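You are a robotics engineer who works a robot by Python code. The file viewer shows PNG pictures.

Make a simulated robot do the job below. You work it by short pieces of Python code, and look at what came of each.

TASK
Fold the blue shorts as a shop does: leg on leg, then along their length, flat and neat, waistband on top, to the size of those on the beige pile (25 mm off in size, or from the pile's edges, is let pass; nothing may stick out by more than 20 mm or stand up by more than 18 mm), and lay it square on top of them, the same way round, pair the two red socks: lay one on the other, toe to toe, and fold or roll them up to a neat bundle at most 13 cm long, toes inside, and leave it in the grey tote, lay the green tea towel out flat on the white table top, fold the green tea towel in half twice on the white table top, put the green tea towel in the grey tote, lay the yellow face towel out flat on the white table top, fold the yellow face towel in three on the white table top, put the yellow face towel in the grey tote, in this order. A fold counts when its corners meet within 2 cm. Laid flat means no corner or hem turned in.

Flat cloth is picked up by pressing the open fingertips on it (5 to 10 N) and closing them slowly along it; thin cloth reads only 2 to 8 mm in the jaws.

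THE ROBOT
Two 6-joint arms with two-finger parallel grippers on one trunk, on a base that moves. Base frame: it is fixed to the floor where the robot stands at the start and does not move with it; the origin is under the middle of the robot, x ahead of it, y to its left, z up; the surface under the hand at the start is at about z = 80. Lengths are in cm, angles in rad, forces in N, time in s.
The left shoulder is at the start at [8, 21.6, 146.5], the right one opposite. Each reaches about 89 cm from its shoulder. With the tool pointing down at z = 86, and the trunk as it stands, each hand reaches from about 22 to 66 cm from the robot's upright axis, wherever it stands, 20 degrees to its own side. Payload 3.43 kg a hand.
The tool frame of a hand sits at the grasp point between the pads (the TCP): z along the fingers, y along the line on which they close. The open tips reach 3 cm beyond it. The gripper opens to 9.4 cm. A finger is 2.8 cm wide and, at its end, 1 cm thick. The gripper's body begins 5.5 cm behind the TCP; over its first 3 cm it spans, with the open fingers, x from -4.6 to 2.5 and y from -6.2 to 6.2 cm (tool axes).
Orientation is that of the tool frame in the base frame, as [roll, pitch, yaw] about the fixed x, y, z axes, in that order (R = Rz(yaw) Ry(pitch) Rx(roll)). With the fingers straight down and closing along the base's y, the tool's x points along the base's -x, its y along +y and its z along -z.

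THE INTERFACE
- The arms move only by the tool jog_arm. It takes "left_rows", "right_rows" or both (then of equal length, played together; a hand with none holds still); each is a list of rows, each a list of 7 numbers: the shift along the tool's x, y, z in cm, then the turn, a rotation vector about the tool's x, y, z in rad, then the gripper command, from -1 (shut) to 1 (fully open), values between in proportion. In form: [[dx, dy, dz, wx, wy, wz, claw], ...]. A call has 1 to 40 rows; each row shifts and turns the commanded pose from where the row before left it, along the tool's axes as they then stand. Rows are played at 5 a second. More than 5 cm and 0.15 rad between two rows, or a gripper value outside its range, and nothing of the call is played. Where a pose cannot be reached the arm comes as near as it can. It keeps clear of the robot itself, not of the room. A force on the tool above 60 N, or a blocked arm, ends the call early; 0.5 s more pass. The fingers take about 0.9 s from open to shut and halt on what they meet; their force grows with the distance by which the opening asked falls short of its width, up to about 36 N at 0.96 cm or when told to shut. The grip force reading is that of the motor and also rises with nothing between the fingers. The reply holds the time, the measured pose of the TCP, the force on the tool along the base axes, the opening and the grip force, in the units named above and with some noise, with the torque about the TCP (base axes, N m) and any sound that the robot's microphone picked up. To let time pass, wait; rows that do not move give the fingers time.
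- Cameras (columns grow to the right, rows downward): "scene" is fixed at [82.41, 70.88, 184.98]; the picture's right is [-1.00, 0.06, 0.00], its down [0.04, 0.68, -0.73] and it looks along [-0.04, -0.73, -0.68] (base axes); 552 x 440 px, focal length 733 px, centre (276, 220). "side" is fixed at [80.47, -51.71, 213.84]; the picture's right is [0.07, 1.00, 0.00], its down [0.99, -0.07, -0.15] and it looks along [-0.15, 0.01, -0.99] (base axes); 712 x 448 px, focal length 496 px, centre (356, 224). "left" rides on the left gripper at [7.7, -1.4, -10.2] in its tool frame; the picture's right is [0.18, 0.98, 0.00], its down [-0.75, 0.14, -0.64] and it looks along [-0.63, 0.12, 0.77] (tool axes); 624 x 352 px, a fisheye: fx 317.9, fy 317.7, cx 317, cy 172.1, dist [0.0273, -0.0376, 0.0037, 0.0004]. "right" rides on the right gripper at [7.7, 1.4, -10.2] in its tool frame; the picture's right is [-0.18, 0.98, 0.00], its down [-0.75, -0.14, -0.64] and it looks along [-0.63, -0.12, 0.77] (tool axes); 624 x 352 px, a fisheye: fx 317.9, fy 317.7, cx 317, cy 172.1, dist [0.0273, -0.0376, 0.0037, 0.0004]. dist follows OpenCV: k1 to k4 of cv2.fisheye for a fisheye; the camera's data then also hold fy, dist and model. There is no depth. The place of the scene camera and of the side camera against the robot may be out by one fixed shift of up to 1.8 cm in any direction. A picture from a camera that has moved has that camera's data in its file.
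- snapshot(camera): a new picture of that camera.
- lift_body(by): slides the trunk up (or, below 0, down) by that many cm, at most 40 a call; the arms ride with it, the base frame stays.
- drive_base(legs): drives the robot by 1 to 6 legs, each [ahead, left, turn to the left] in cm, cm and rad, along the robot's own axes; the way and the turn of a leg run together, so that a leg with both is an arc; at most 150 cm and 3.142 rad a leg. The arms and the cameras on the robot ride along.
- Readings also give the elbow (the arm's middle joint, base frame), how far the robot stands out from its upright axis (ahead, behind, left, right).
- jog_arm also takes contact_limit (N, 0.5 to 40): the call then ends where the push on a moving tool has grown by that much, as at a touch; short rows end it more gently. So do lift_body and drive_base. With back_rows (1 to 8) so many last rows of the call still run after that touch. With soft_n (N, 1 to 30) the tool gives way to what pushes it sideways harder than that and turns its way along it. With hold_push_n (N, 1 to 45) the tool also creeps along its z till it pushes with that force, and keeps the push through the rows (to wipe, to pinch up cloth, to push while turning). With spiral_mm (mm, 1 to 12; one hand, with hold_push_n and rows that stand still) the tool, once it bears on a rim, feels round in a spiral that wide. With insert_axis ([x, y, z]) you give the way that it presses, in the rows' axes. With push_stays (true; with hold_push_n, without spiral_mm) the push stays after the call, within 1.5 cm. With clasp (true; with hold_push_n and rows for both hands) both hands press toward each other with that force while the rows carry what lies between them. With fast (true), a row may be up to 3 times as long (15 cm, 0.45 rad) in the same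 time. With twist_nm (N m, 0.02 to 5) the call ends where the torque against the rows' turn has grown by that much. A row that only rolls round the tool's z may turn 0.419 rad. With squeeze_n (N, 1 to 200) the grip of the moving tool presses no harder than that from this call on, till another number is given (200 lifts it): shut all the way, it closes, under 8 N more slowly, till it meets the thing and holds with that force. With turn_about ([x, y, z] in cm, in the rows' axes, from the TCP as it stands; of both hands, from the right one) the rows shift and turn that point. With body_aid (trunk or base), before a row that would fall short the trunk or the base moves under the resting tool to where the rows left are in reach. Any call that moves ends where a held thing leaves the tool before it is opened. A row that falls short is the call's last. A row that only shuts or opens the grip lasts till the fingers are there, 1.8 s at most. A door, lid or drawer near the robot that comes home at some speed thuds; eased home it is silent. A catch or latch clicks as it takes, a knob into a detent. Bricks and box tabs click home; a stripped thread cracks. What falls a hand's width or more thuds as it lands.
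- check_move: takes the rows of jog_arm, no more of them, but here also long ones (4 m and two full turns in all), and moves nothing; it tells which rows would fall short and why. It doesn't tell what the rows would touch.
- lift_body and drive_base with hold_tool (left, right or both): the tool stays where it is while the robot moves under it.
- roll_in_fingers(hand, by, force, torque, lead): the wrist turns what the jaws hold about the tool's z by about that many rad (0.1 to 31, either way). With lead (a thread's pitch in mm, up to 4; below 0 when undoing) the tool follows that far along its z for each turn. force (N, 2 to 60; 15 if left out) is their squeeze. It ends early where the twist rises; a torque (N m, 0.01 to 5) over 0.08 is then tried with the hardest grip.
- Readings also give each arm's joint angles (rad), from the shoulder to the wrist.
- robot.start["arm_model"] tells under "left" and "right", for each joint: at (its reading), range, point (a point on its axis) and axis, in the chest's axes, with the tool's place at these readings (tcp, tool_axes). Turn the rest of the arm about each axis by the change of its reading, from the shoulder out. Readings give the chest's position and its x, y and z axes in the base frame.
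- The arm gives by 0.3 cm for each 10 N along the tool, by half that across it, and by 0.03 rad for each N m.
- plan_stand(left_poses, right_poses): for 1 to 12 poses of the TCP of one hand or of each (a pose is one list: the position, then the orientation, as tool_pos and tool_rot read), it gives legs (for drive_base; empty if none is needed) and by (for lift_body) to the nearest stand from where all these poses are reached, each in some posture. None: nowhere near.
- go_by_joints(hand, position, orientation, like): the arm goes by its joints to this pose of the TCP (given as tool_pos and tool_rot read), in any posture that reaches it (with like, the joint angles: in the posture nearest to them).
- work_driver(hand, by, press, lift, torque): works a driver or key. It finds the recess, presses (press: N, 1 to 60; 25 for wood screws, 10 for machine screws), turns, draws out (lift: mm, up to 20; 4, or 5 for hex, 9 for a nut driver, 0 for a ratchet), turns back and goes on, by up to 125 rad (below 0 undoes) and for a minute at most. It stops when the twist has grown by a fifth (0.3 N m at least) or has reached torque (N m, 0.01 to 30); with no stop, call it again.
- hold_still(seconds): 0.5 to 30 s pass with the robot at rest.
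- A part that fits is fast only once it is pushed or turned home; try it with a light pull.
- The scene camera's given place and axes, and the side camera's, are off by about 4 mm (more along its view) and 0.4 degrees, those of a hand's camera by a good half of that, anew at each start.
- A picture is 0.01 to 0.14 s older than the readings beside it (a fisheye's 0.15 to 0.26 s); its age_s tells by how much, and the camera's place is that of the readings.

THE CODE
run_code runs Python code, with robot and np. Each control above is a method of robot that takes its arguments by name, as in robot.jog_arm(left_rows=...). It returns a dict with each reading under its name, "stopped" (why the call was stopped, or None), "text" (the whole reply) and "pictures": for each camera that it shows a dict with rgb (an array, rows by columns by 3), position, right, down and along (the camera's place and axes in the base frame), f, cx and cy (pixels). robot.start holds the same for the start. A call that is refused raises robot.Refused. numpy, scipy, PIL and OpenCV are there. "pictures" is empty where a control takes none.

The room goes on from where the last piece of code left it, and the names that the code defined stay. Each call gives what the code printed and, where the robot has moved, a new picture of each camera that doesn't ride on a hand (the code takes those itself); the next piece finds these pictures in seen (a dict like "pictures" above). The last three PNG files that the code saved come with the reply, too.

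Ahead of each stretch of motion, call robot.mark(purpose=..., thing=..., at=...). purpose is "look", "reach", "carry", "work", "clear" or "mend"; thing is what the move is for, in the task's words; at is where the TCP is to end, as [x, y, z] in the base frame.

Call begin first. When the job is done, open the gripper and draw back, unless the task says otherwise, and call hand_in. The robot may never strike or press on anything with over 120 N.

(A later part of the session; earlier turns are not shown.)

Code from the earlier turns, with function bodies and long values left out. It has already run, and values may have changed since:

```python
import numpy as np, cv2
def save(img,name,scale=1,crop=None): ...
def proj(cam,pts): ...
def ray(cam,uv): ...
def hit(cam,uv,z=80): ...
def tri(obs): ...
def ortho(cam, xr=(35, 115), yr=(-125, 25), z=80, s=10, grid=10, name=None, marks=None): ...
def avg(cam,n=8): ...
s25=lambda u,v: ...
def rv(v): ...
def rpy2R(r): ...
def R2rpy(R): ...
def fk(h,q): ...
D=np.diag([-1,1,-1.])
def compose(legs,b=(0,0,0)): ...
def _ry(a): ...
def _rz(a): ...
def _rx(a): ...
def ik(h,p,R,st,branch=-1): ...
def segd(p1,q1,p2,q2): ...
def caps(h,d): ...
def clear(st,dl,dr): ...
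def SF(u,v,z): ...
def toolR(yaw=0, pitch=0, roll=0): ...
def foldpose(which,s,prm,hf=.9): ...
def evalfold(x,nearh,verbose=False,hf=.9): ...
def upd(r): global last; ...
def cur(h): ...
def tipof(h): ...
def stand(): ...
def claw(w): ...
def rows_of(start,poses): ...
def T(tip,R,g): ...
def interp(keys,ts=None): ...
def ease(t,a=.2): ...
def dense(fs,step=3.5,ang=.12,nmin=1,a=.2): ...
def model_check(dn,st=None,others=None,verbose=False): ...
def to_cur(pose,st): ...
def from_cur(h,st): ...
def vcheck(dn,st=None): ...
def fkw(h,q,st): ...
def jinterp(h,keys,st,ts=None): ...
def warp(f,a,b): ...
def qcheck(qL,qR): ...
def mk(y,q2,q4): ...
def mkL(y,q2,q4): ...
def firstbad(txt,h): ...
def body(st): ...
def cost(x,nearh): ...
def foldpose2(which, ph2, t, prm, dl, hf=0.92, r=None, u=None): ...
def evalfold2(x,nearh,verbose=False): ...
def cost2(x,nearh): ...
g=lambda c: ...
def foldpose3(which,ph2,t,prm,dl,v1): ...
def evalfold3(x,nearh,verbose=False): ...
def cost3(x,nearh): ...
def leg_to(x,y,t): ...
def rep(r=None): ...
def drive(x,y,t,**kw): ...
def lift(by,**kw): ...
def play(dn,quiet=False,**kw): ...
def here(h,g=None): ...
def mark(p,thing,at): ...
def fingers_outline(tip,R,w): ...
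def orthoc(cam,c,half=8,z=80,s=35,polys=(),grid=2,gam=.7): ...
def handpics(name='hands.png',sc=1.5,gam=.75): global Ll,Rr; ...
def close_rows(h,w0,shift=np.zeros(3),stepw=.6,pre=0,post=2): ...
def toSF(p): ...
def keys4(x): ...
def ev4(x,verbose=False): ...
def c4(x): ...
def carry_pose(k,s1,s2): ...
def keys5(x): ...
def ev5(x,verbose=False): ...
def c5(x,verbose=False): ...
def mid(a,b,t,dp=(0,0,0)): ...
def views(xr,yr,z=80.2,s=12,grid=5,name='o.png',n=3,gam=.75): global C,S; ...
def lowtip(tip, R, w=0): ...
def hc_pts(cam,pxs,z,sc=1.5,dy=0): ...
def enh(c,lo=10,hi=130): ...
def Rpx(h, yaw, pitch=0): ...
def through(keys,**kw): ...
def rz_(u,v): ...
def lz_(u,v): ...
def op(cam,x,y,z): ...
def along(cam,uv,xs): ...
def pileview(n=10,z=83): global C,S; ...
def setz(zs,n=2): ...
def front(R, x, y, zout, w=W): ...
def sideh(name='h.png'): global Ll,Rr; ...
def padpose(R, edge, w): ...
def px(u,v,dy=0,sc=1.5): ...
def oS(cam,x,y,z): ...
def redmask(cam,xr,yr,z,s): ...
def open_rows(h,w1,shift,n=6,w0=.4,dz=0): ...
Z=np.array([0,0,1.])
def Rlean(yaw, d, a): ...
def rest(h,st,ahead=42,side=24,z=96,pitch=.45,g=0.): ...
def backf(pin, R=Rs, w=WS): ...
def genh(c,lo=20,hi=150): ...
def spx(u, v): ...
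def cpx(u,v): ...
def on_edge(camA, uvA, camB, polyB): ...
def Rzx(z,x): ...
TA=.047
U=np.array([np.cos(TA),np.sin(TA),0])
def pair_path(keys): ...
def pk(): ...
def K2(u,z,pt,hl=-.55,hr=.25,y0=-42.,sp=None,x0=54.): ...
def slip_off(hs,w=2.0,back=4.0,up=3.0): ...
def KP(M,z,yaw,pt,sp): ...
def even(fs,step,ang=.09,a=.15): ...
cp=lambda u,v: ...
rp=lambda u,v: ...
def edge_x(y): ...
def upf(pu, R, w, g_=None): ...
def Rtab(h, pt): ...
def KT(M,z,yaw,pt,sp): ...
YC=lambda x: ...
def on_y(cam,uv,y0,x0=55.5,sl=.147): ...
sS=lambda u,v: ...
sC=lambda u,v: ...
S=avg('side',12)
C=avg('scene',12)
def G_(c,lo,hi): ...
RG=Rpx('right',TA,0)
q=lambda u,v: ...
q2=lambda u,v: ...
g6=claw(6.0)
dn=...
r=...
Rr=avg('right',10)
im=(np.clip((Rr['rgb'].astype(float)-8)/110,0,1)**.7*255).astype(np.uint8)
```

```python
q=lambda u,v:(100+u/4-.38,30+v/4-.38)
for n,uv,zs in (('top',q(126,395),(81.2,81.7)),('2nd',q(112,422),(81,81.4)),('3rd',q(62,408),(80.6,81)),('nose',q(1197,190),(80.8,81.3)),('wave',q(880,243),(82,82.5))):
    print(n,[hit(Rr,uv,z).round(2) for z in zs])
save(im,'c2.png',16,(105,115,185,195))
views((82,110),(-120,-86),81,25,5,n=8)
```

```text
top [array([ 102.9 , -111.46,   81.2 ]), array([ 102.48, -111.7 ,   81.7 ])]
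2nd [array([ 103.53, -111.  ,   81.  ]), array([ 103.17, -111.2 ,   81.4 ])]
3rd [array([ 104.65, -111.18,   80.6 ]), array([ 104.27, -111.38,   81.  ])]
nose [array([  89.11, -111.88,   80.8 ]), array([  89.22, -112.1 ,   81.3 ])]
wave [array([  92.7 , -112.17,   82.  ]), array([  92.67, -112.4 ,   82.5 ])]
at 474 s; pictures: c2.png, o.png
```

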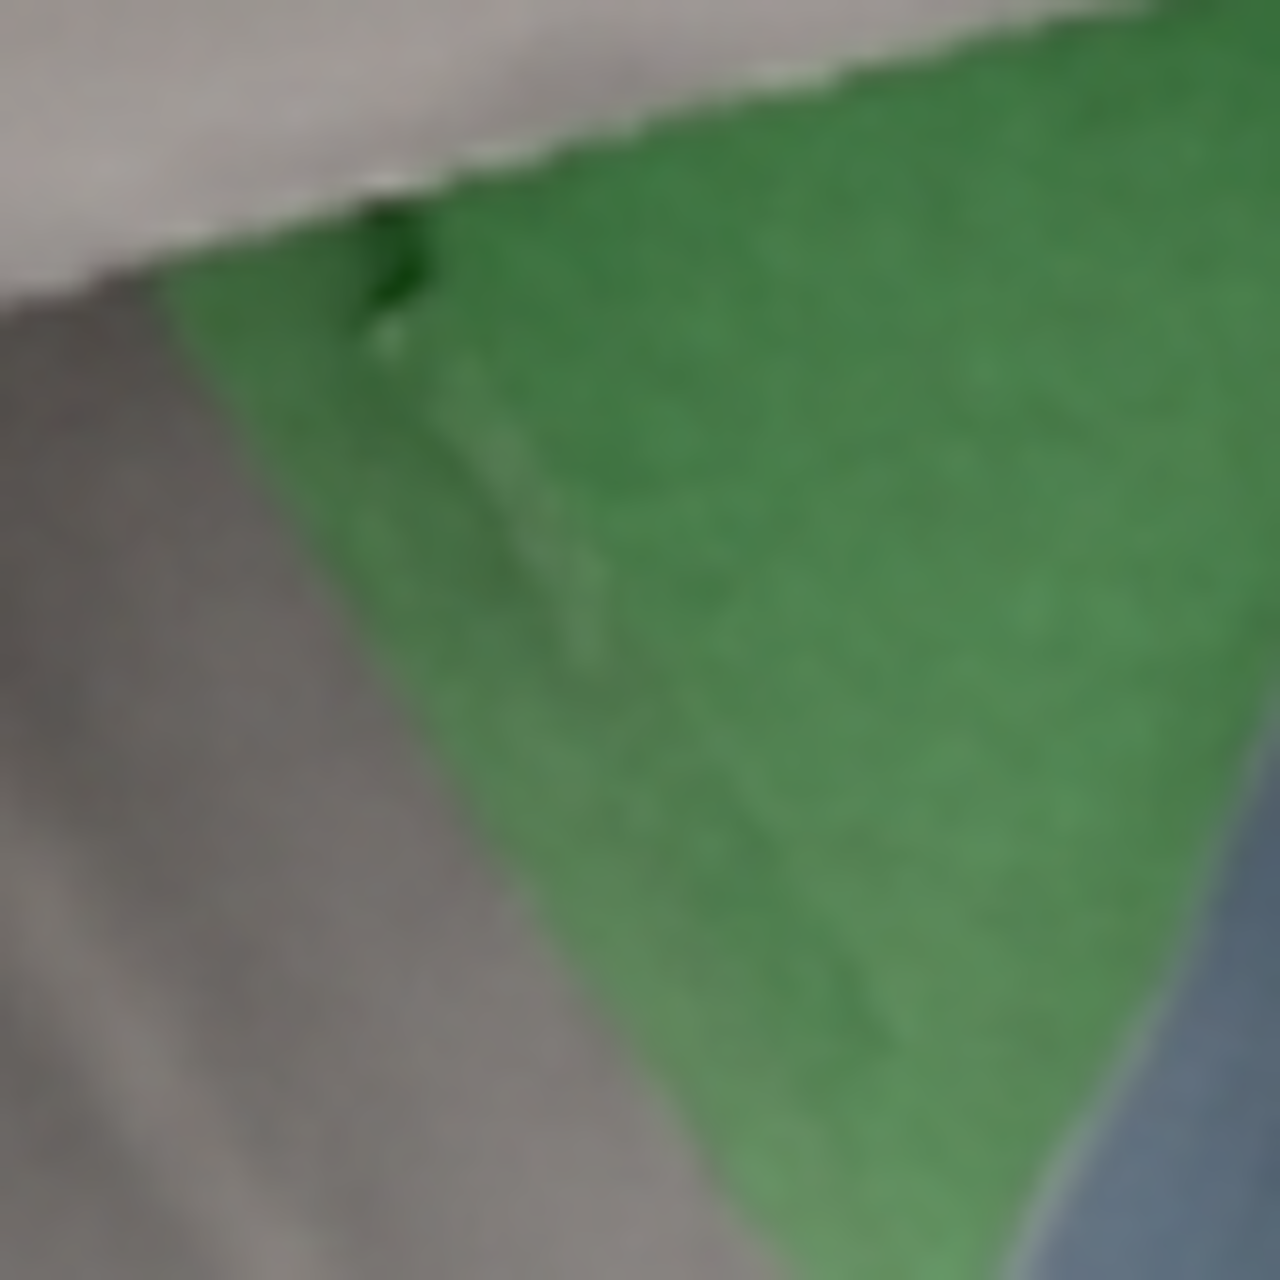

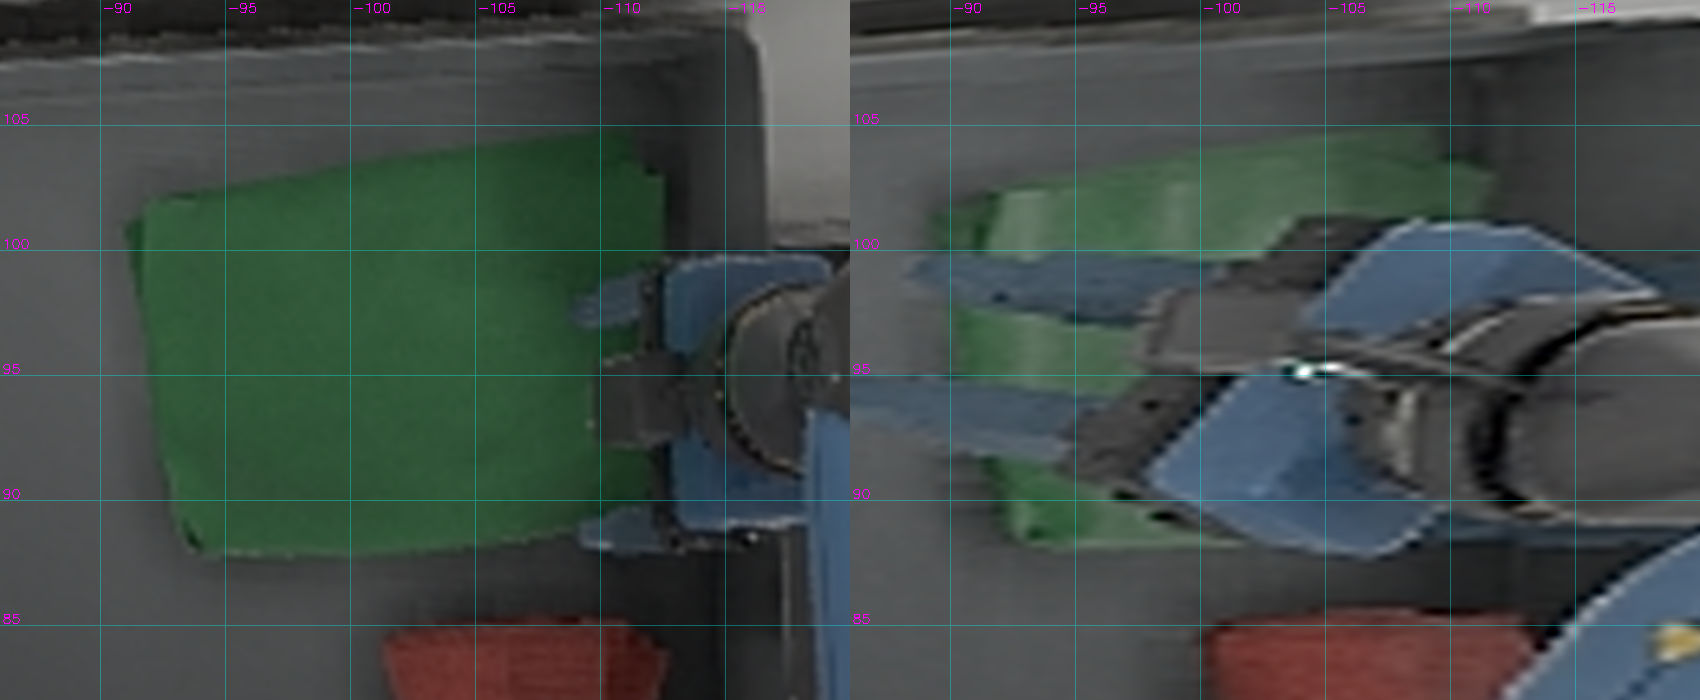

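```python
g5=claw(5.2); yy=-109.7
dn={'right':[T([93.1,-110.0,82.2],RG,claw(7.6)),T([93.1,-109.9,83.0],RG,claw(6.8)),T([93.1,yy,83.0],RG,claw(5.6)),T([93.15,yy,82.6],RG,g5),T([93.2,yy,81.6],RG,g5)]}
mark('mend','green tea towel',[93.8,yy,83.8])
r=play(dn)
if not r['stopped']:
    p,R=cur('right'); o=[(p,R,g5)]*5
    for i in range(1,5): o.append((p+U*(i-.5)*.18,R,claw(5.2+.36*i)))
    o+=[(p+U*.72,R,claw(6.64))]*2
    r=play({'right':o},hold_push_n=6)
Rr=avg('right',10)
im=(np.clip((Rr['rgb'].astype(float)-8)/110,0,1)**.7*255).astype(np.uint8)
save(im,'c.png',4,(100,30,480,230))
views((82,110),(-120,-86),81,25,5,n=8)
```

```text
t 475.4 stopped: None | stand [ 25.93 -91.41  -0.1  130.03]
  left tip [ 94.76 -72.97  91.01] F [-0.1, -0.7, 0.7] w 3.61 ff 0.0 q [ 0.11  0.58  0.    1.49  0.14 -1.79 -1.98]
  right tip [  93.18 -109.73   81.27] F [1.1, 0.0, 0.7] w 5.24 ff 0.0 q [-0.16  0.86  0.    0.69  0.   -1.55 -1.55]
  >> right joints allow a turn about the tool's z of [4.538, -1.396]
  err {'right': array([-0.01, -0.03, -0.33])}
t 477.8 stopped: None | stand [ 25.83 -91.39  -0.1  130.03]
  left tip [ 94.68 -72.96  91.05] F [0.7, -1.0, 0.6] w 3.61 ff 0.1 q [ 0.11  0.58  0.    1.49  0.14 -1.79 -1.98]
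  right tip [  93.93 -109.71   80.86] F [-1.9, -1.3, 5.1] w 6.6 ff 0.0 q [-0.16  0.92  0.    0.57 -0.   -1.48 -1.55]
  >> right joints allow a turn about the tool's z of [4.538, -1.396]
  err {'right': array([ 0.01, -0.  , -0.41])}
at 478 s; pictures: scene, side, c.png, o.png
```

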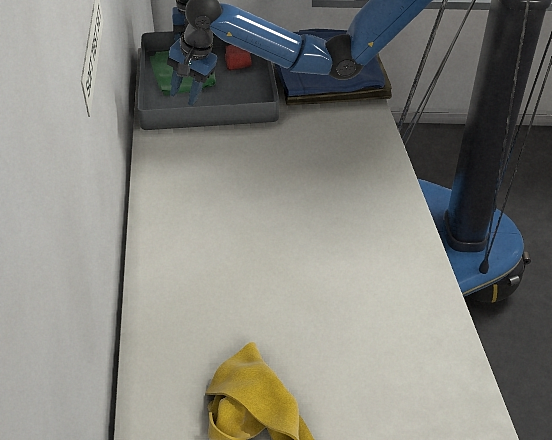

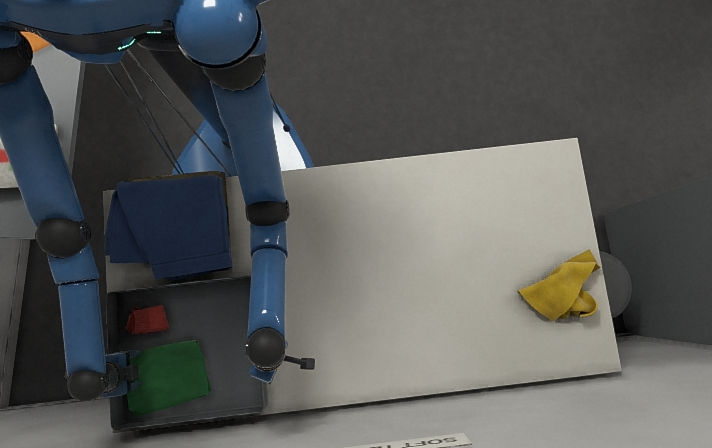

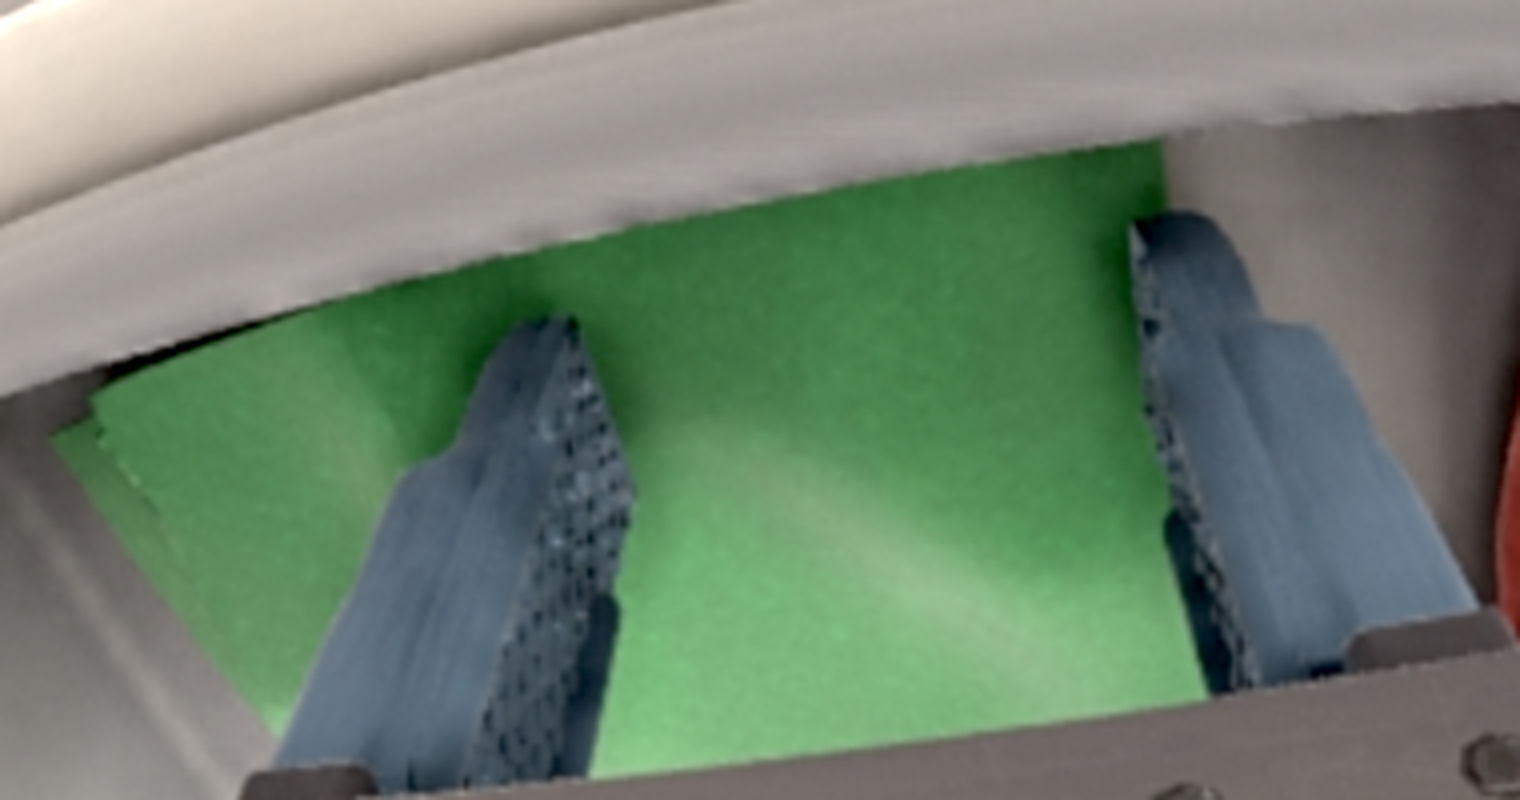

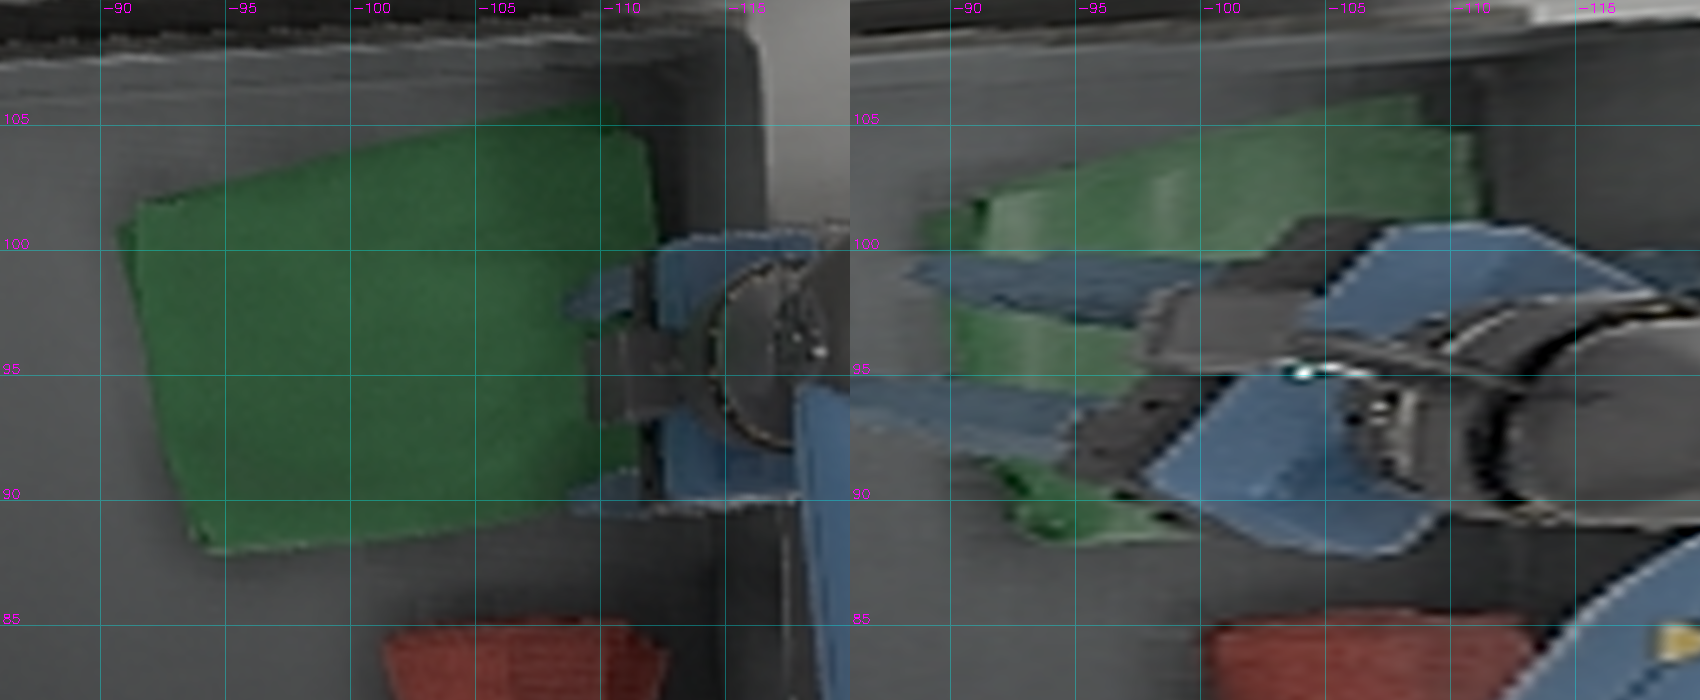

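```python
for n,uv,zs in (('top',q(92,400),(81.0,81.4,81.8)),('2nd',q(98,440),(80.8,81.2)),('3rd',q(50,437),(80.5,80.9))):
    print(n,[hit(Rr,uv,z).round(2) for z in zs])
print(tri([(Rr,q(92,400)),(S,proj(S,np.array([104.2,-111.8,81.])))]))
save(im,'c2.png',16,(100,105,180,185))
```

```text
top [array([ 104.53, -111.12,   81.  ]), array([ 104.17, -111.31,   81.4 ]), array([ 103.82, -111.5 ,   81.8 ])]
2nd [array([ 104.96, -110.38,   80.8 ]), array([ 104.6 , -110.59,   81.2 ])]
3rd [array([ 106.1 , -110.44,   80.5 ]), array([ 105.71, -110.65,   80.9 ])]
(array([ 104.03307025, -111.45555922,   81.64188631]), [np.float64(0.07057639990972264), np.float64(0.07057639990969125)])
at 478 s; pictures: c2.png
```

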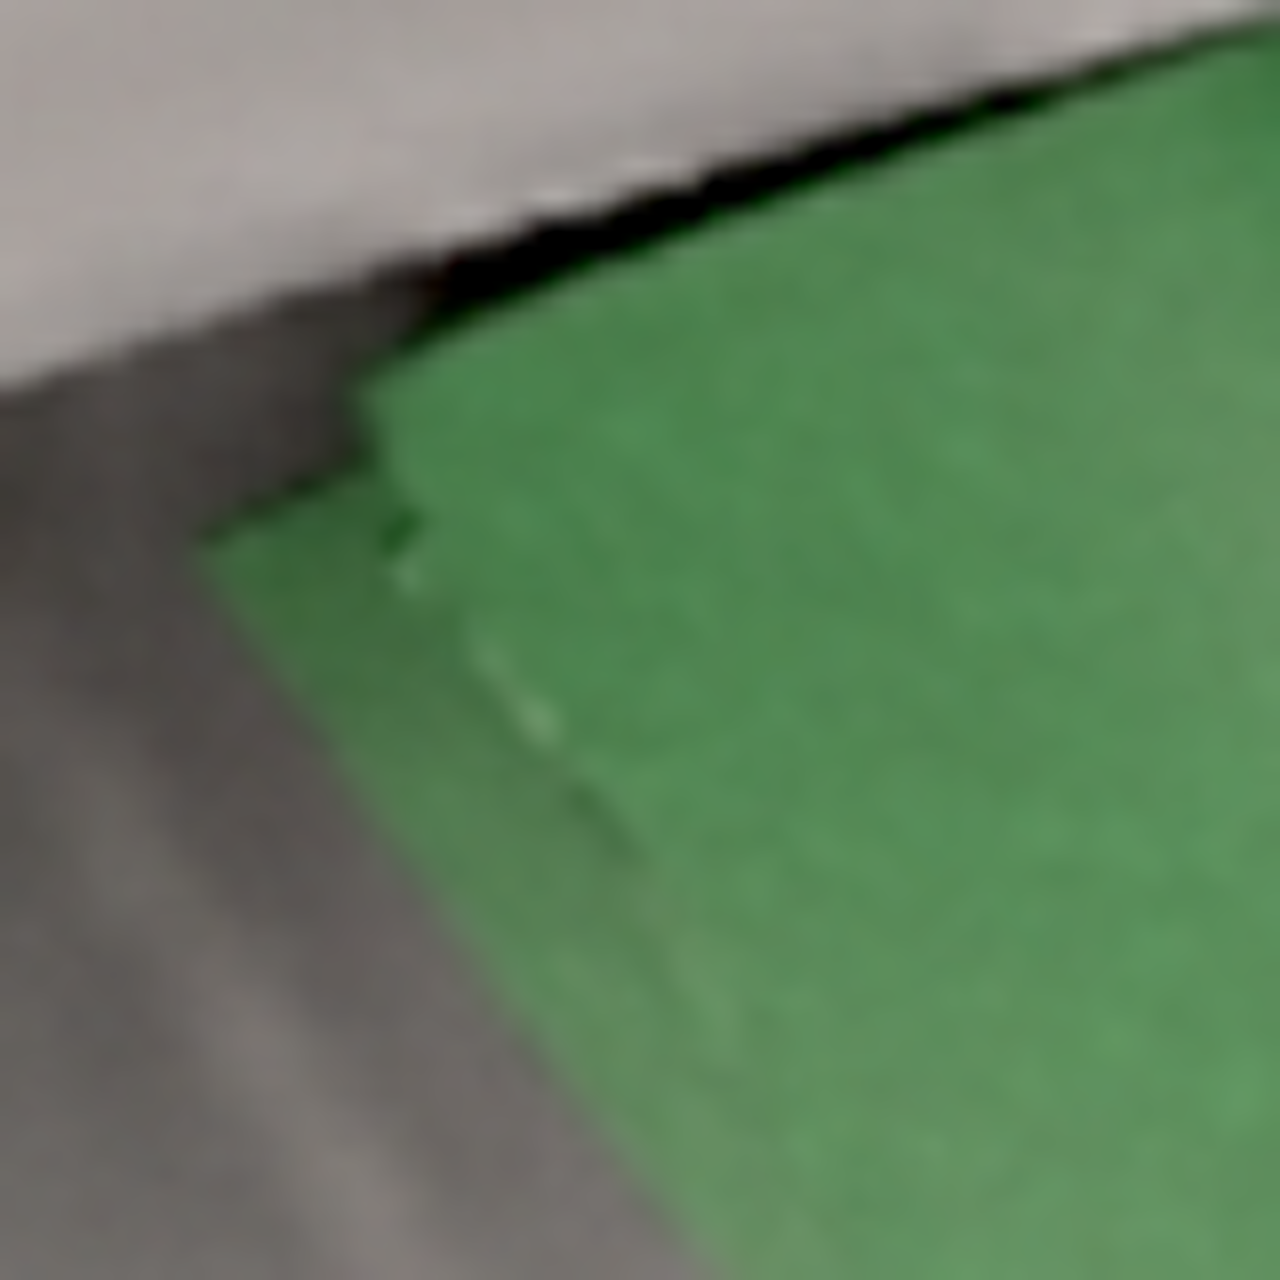

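```python
RLd=Rpx('left',-.35,.3)
a=here('left'); b=here('right')
PL=np.array([93.3,-95.0,81.0])
kL=[a,T([93.5,-84,90.5],Rpx('left',-.4,.3),claw(1.8)),T([92.6,-93.3,86.5],RLd,-1.),T(lowtip(PL+[.6,-.2,.7],RLd),RLd,-1.)]
Rob=toolR(0,0,.28)@D.T@Rpx('right',TA,.25) if False else rv(U*.28)@Rpx('right',TA,.25)
print(Rob[:,2])
kR=[b,(b[0]+Z*2,b[1],b[2]),T([94.5,-110.2,85.5],rv(U*.1)@Rpx('right',TA,.1),claw(5)),T([96,-110,87.5],Rob,claw(2.0))]
dn=dense({'left':interp(kL),'right':interp(kR,[0,.2,.55,1])},3.0,.1)
print(len(dn['left']),model_check(dn))
p,R,_=dn['right'][-1]; print((p+R@np.array([7.7,1.4,-10.2])).round(1),[(p+R@np.array([a_,b_,-5.5])).round(1) for a_ in (-4.6,2.5) for b_ in (-6.2,6.2)])
print([ (k[0]+3*k[1][:,2]).round(1) for k in dn['left']])
end=T(lowtip(PL+[-3.2,11.6,0],RLd),RLd,-1.); print(model_check({'left':[end],'right':[dn['right'][-1]]}))
```

```text
[ 0.23455046  0.27909243 -0.93117855]
13 ((np.float64(0.1), 'right', 0, array([-0.16,  0.92,  0.  ,  0.57, -0.  , -1.49, -1.55]), np.float64(-1.0)), (np.float64(9.2), 'Lgb-Rfi', 12))
[  91.9 -121.    97.3] [array([  99.8, -108.1,   98.2]), array([  87.8, -107.8,   95.2]), array([ 100.1, -114.9,   96.2]), array([  88.1, -114.6,   93.2])]
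[array([ 94.6, -73.5,  91.1]), array([ 94.5, -75. ,  91. ]), array([ 94.2, -77.4,  91. ]), array([ 93.9, -79.9,  90.8]), array([ 93.7, -82.3,  90.6]), array([ 93.4, -84.8,  90.4]), array([ 93.1, -87.4,  89.8]), array([ 92.8, -90. ,  88.8]), array([ 92.6, -92.2,  87.5]), array([ 92.6, -93.7,  86. ]), array([ 93.2, -94.7,  84. ]), array([ 93.7, -95.1,  82.5]), array([ 93.9, -95.2,  81.9])]
((np.float64(0.44), 'right', 0, array([-0.05,  0.74,  0.  ,  1.06,  0.29, -1.57, -1.6 ]), np.float64(-6.0)), (np.float64(6.0), 'Lelbow-table', 0))
at 478 s; pictures: none, as the robot has not moved
```

```python
mark('mend','green tea towel',end[0])
r=play(dn)
if not r['stopped']:
    p,R=cur('left'); o=[(p,R,-1.)]*5
    n=12
    for i in range(1,n+1):
        t=float(ease(i/n,.25)); o.append((p+np.array([-3.2,11.4,0])*t,_rz(-.08*t)@R,-1.))
    r=play({'left':o},hold_push_n=4.5)
handpics(); views((72,110),(-120,-74),81,18,5,n=6)
```

```text
t 481.7 stopped: None | stand [ 25.93 -91.41  -0.1  130.03]
  left tip [ 94.08 -95.29  81.9 ] F [0.4, -0.1, 0.7] w 0.0 ff 28.0 q [-0.31  0.62  0.    1.11 -0.02 -1.43 -1.51]
  right tip [  95.91 -109.94   87.25] F [-0.4, -0.5, -0.6] w 2.11 ff 0.1 q [-0.04  0.74  0.    1.06  0.3  -1.57 -1.6 ]
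  >> left joints allow a turn about the tool's z of [1.396, -4.363]
  >> right joints allow a turn about the tool's z of [4.538, -1.396]
  err {'left': array([ 0.17, -0.09, -0.04]), 'right': array([-0.06,  0.05, -0.24])}
t 485.4 stopped: None | stand [ 25.8  -91.45  -0.1  130.03]
  left tip [ 91.38 -84.23  80.95] F [2.1, -4.3, 11.1] w 0.0 ff 28.2 q [-0.11  0.43  0.    1.4   0.07 -1.53 -1.78]
  right tip [  95.83 -109.99   87.31] F [-0.5, -0.4, -0.7] w 2.11 ff 0.1 q [-0.04  0.74  0.    1.06  0.3  -1.57 -1.6 ]
  >> left joints allow a turn about the tool's z of [1.222, -4.712]
  err {'left': array([ 0.5 , -0.25, -0.96])}
at 485 s; pictures: scene, side, hands.png, o.png
```

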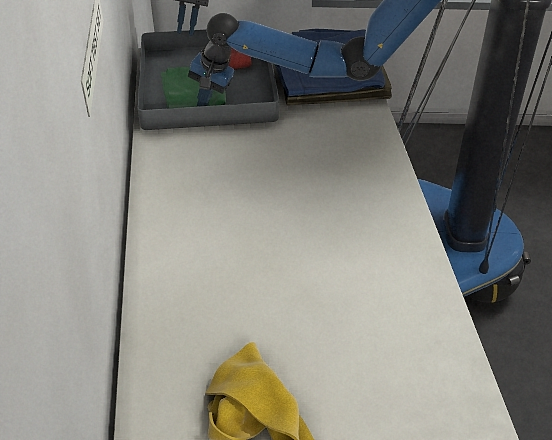

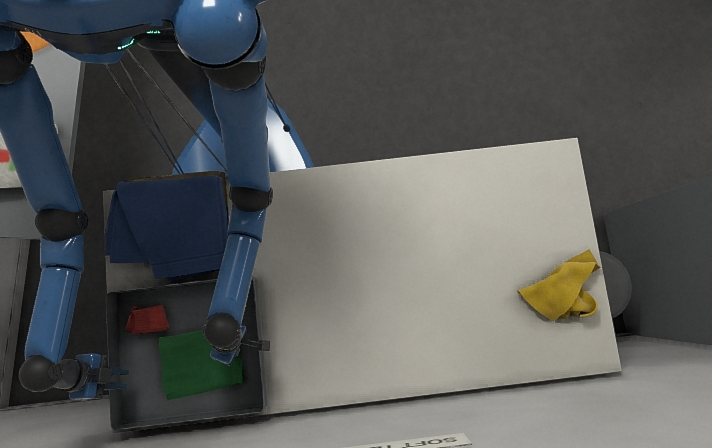

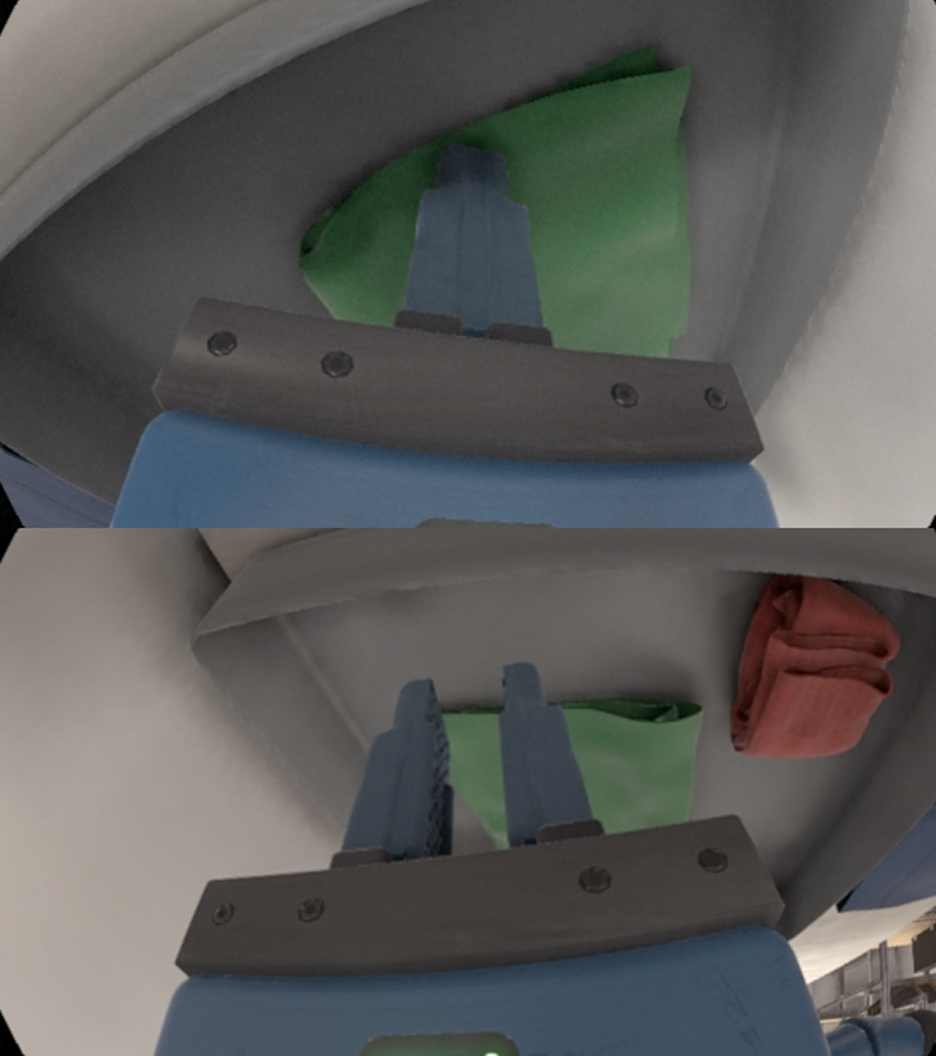

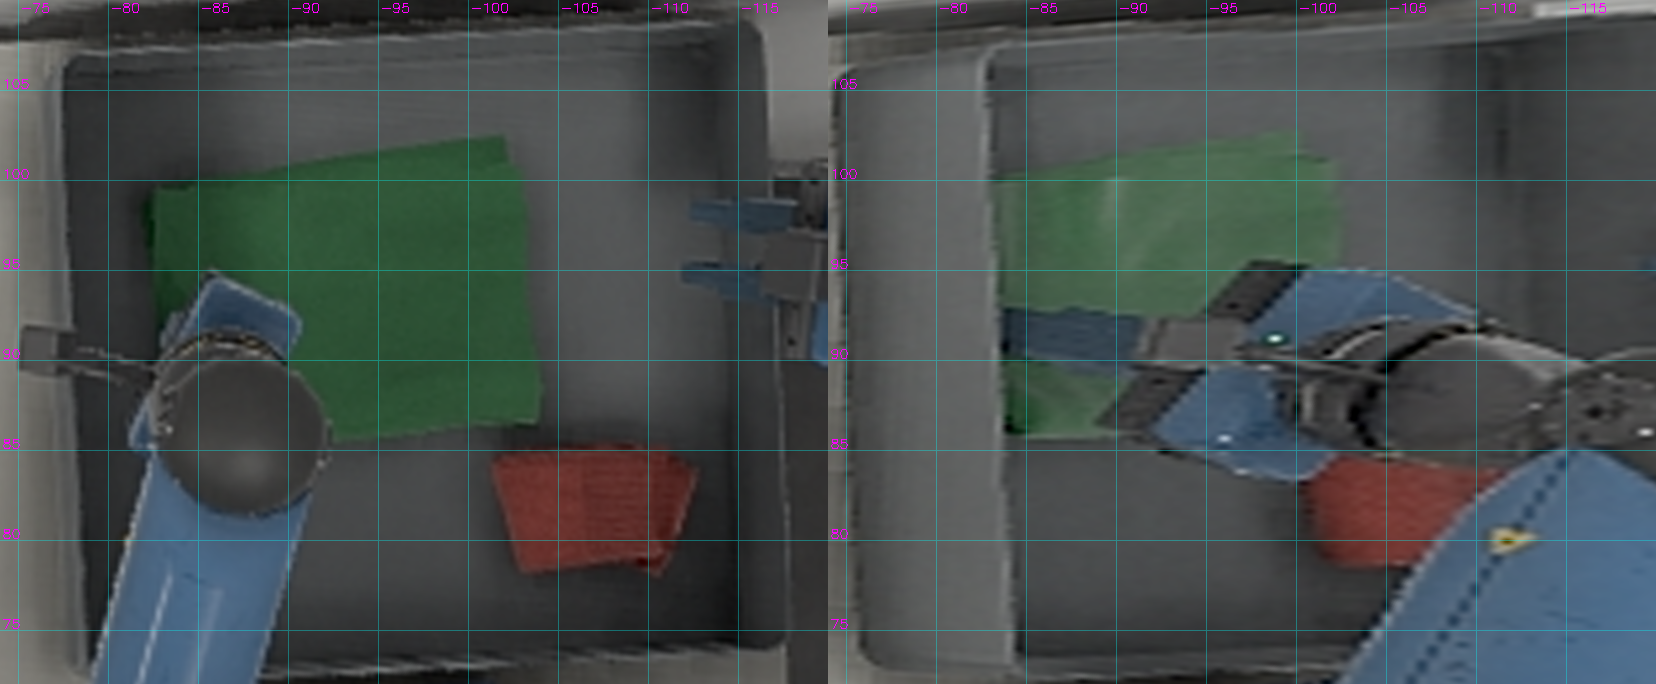

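```python
mark('look','green tea towel',cur('right')[0])
r=play({'right':[here('right',claw(7.0))]*2},quiet=True)
Rr=avg('right',16); Ll=avg('left',8)
im=(np.clip((Rr['rgb'].astype(float)-15)/125,0,1)**.8*255).astype(np.uint8)
save(im,'c.png',6,(240,90,490,170))
u,v=proj(Rr,np.array([101.3,-102,81.])); print(u,v)
save(im,'c2.png',20,(int(u-25),int(v-22),int(u+55),int(v+22)))
```

```text
287.31119696154394 127.0206530165802
at 487 s; pictures: scene, side, c.png, c2.png
```

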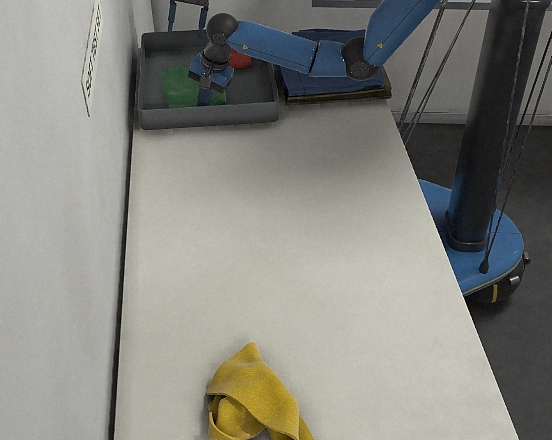

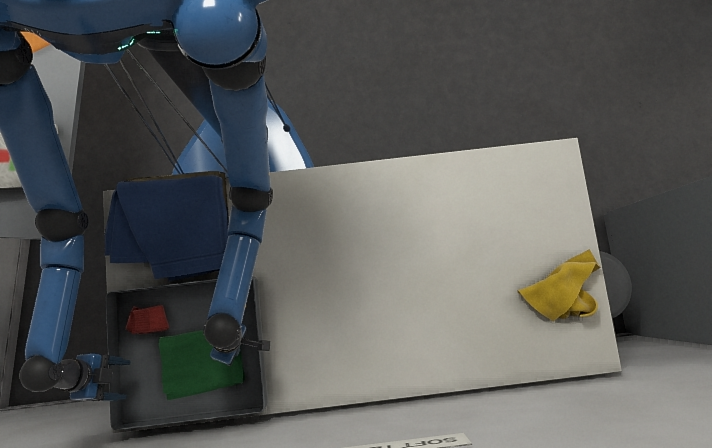

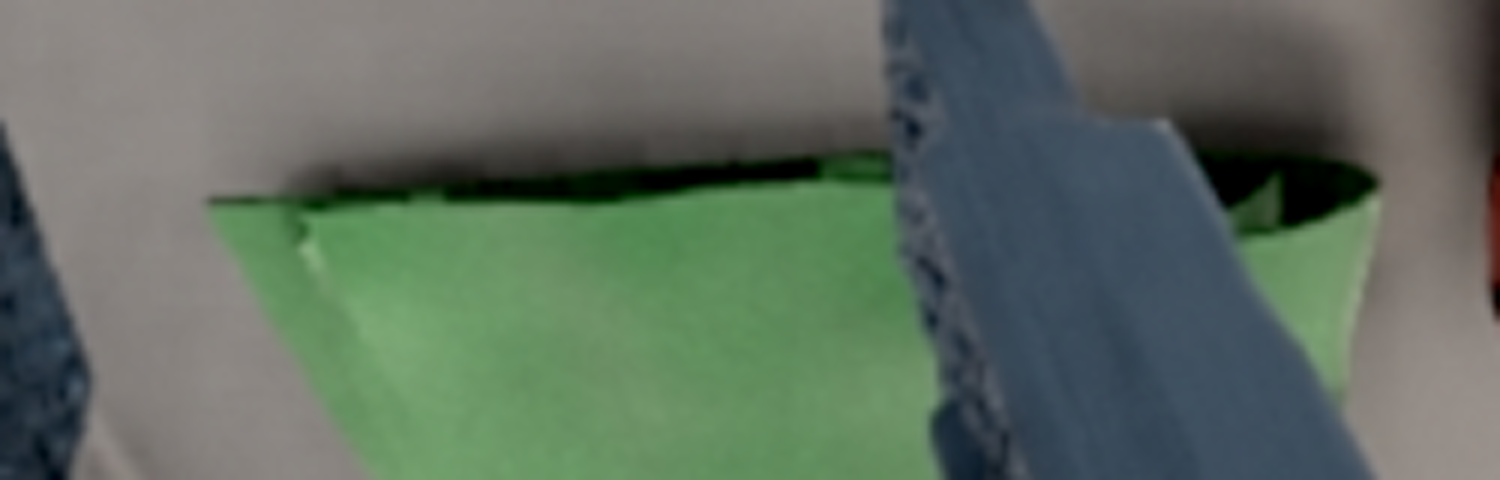

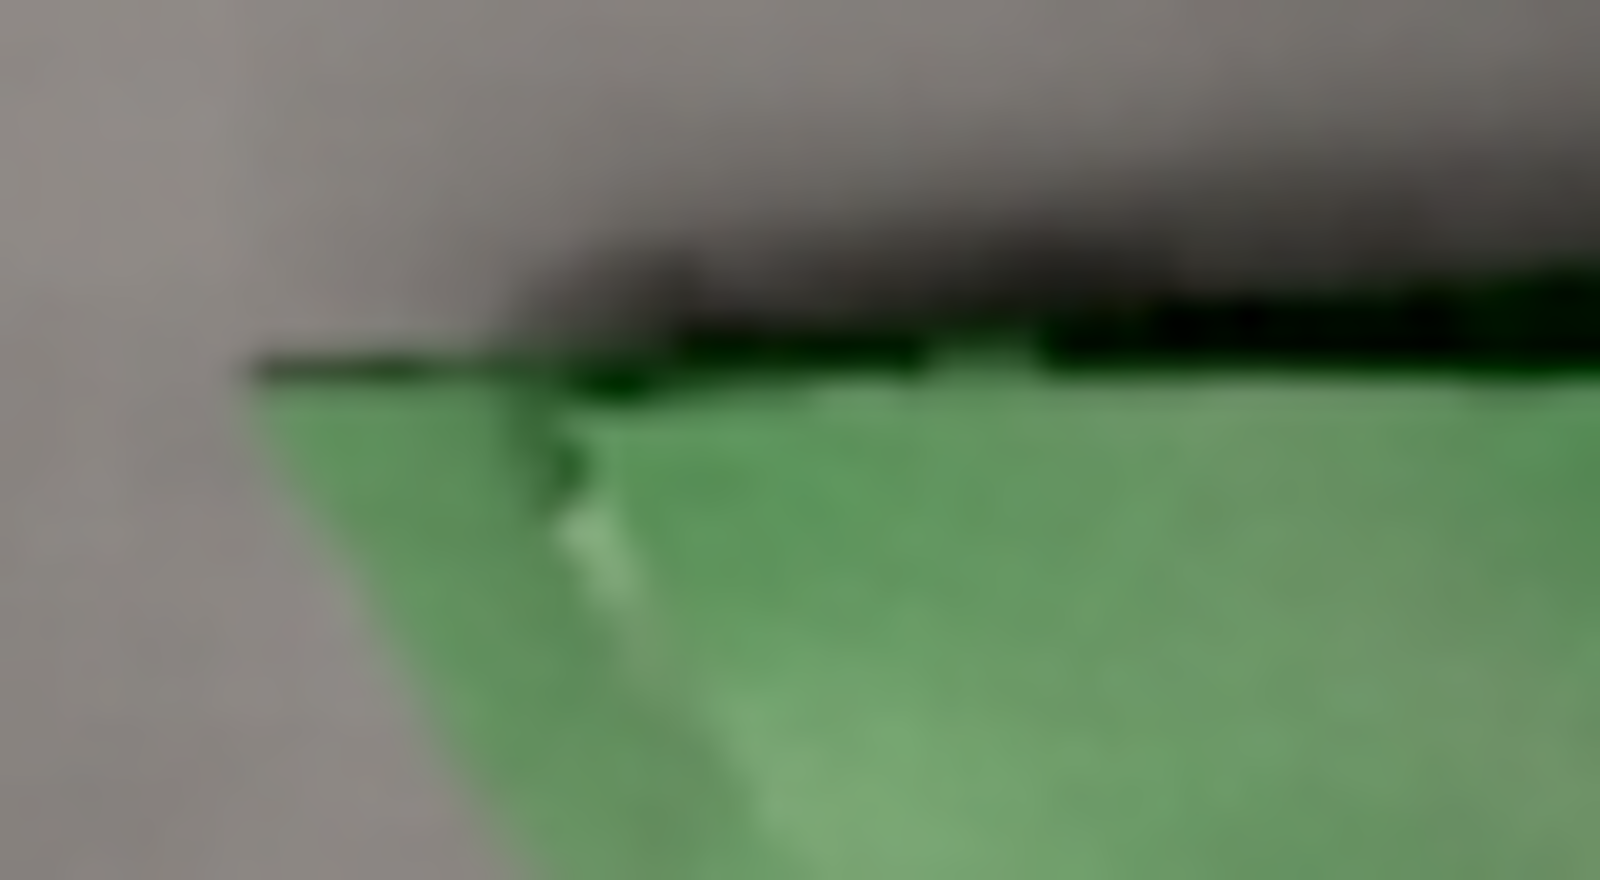

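```python
S=avg('side',20)
q=lambda a_,b_:(int(u-25)+a_/20-.47,int(v-22)+b_/20-.47)
cs=proj(S,np.array([101.3,-102.3,81.])); print(cs)
x0,y0=int(cs[0])-14,int(cs[1])-16
g_=S['rgb'].astype(float); gm=np.clip((g_[...,1]-g_[...,0]+5)/45,0,1)*255
a=cv2.resize(np.clip((g_[y0:y0+30,x0:x0+30]-30)*3,0,255).astype(np.uint8),None,fx=28,fy=28,interpolation=cv2.INTER_CUBIC)
b=cv2.resize(np.dstack([gm[y0:y0+30,x0:x0+30]]*3).astype(np.uint8),None,fx=28,fy=28,interpolation=cv2.INTER_CUBIC)
save(np.hstack([a,b]),'c.png'); print(x0,y0)
for n,uv,zs in (('tab',q(240,368),(80.4,80.55,80.8)),('top',q(565,420),(80.8,81.1,81.4)),('2nd',q(552,525),(80.8,81.1,81.4))):
    print(n,[hit(Rr,uv,z).round(2) for z in zs])
```

```text
[165.49444974 395.0255112 ]
151 379
tab [array([ 102.76, -101.86,   80.4 ]), array([ 102.66, -102.03,   80.55]), array([ 102.5 , -102.32,   80.8 ])]
top [array([ 101.14, -101.96,   80.8 ]), array([ 100.97, -102.31,   81.1 ]), array([ 100.8 , -102.66,   81.4 ])]
2nd [array([ 101.39, -101.27,   80.8 ]), array([ 101.22, -101.63,   81.1 ]), array([ 101.04, -101.99,   81.4 ])]
at 487 s; pictures: c.png
```

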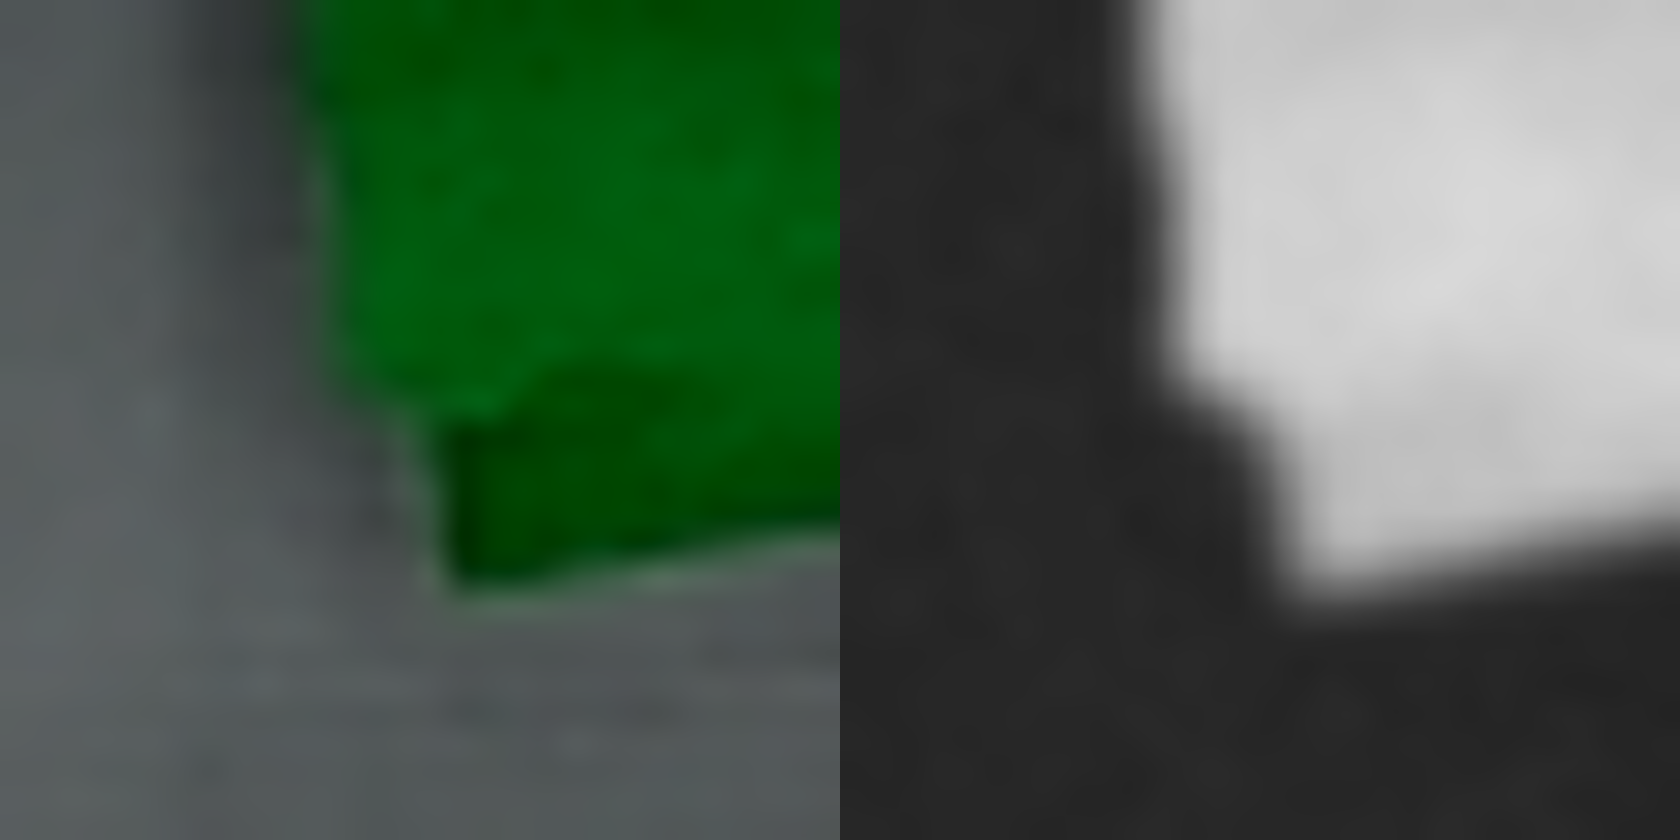

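```python
qs=lambda a_,b_:(x0+a_/28-.48,y0+b_/28-.48)
t1=tri([(Rr,q(240,368)),(S,qs(1290-840,612))]); t2=tri([(Rr,q(565,420)),(S,qs(1172-840,405))])
print(t1,t2,np.linalg.norm(t1[0]-t2[0]),(t1[0]-t2[0]).round(2))
im=(np.clip((Rr['rgb'].astype(float)-5)/90,0,1)**.6*255).astype(np.uint8)
a=cv2.resize(im[108:136,268:392],None,fx=13,fy=22,interpolation=cv2.INTER_NEAREST)
save(a,'c.png')
```

```text
(array([ 102.65630436, -102.14212192,   80.64887126]), [np.float64(0.052292704984563045), np.float64(0.05229270498455737)]) (array([ 100.67297608, -102.87510538,   81.58279648]), [np.float64(0.018609340812662706), np.float64(0.018609340812650584)]) 2.3115086256801303 [ 1.98  0.73 -0.93]
at 487 s; pictures: c.png
```

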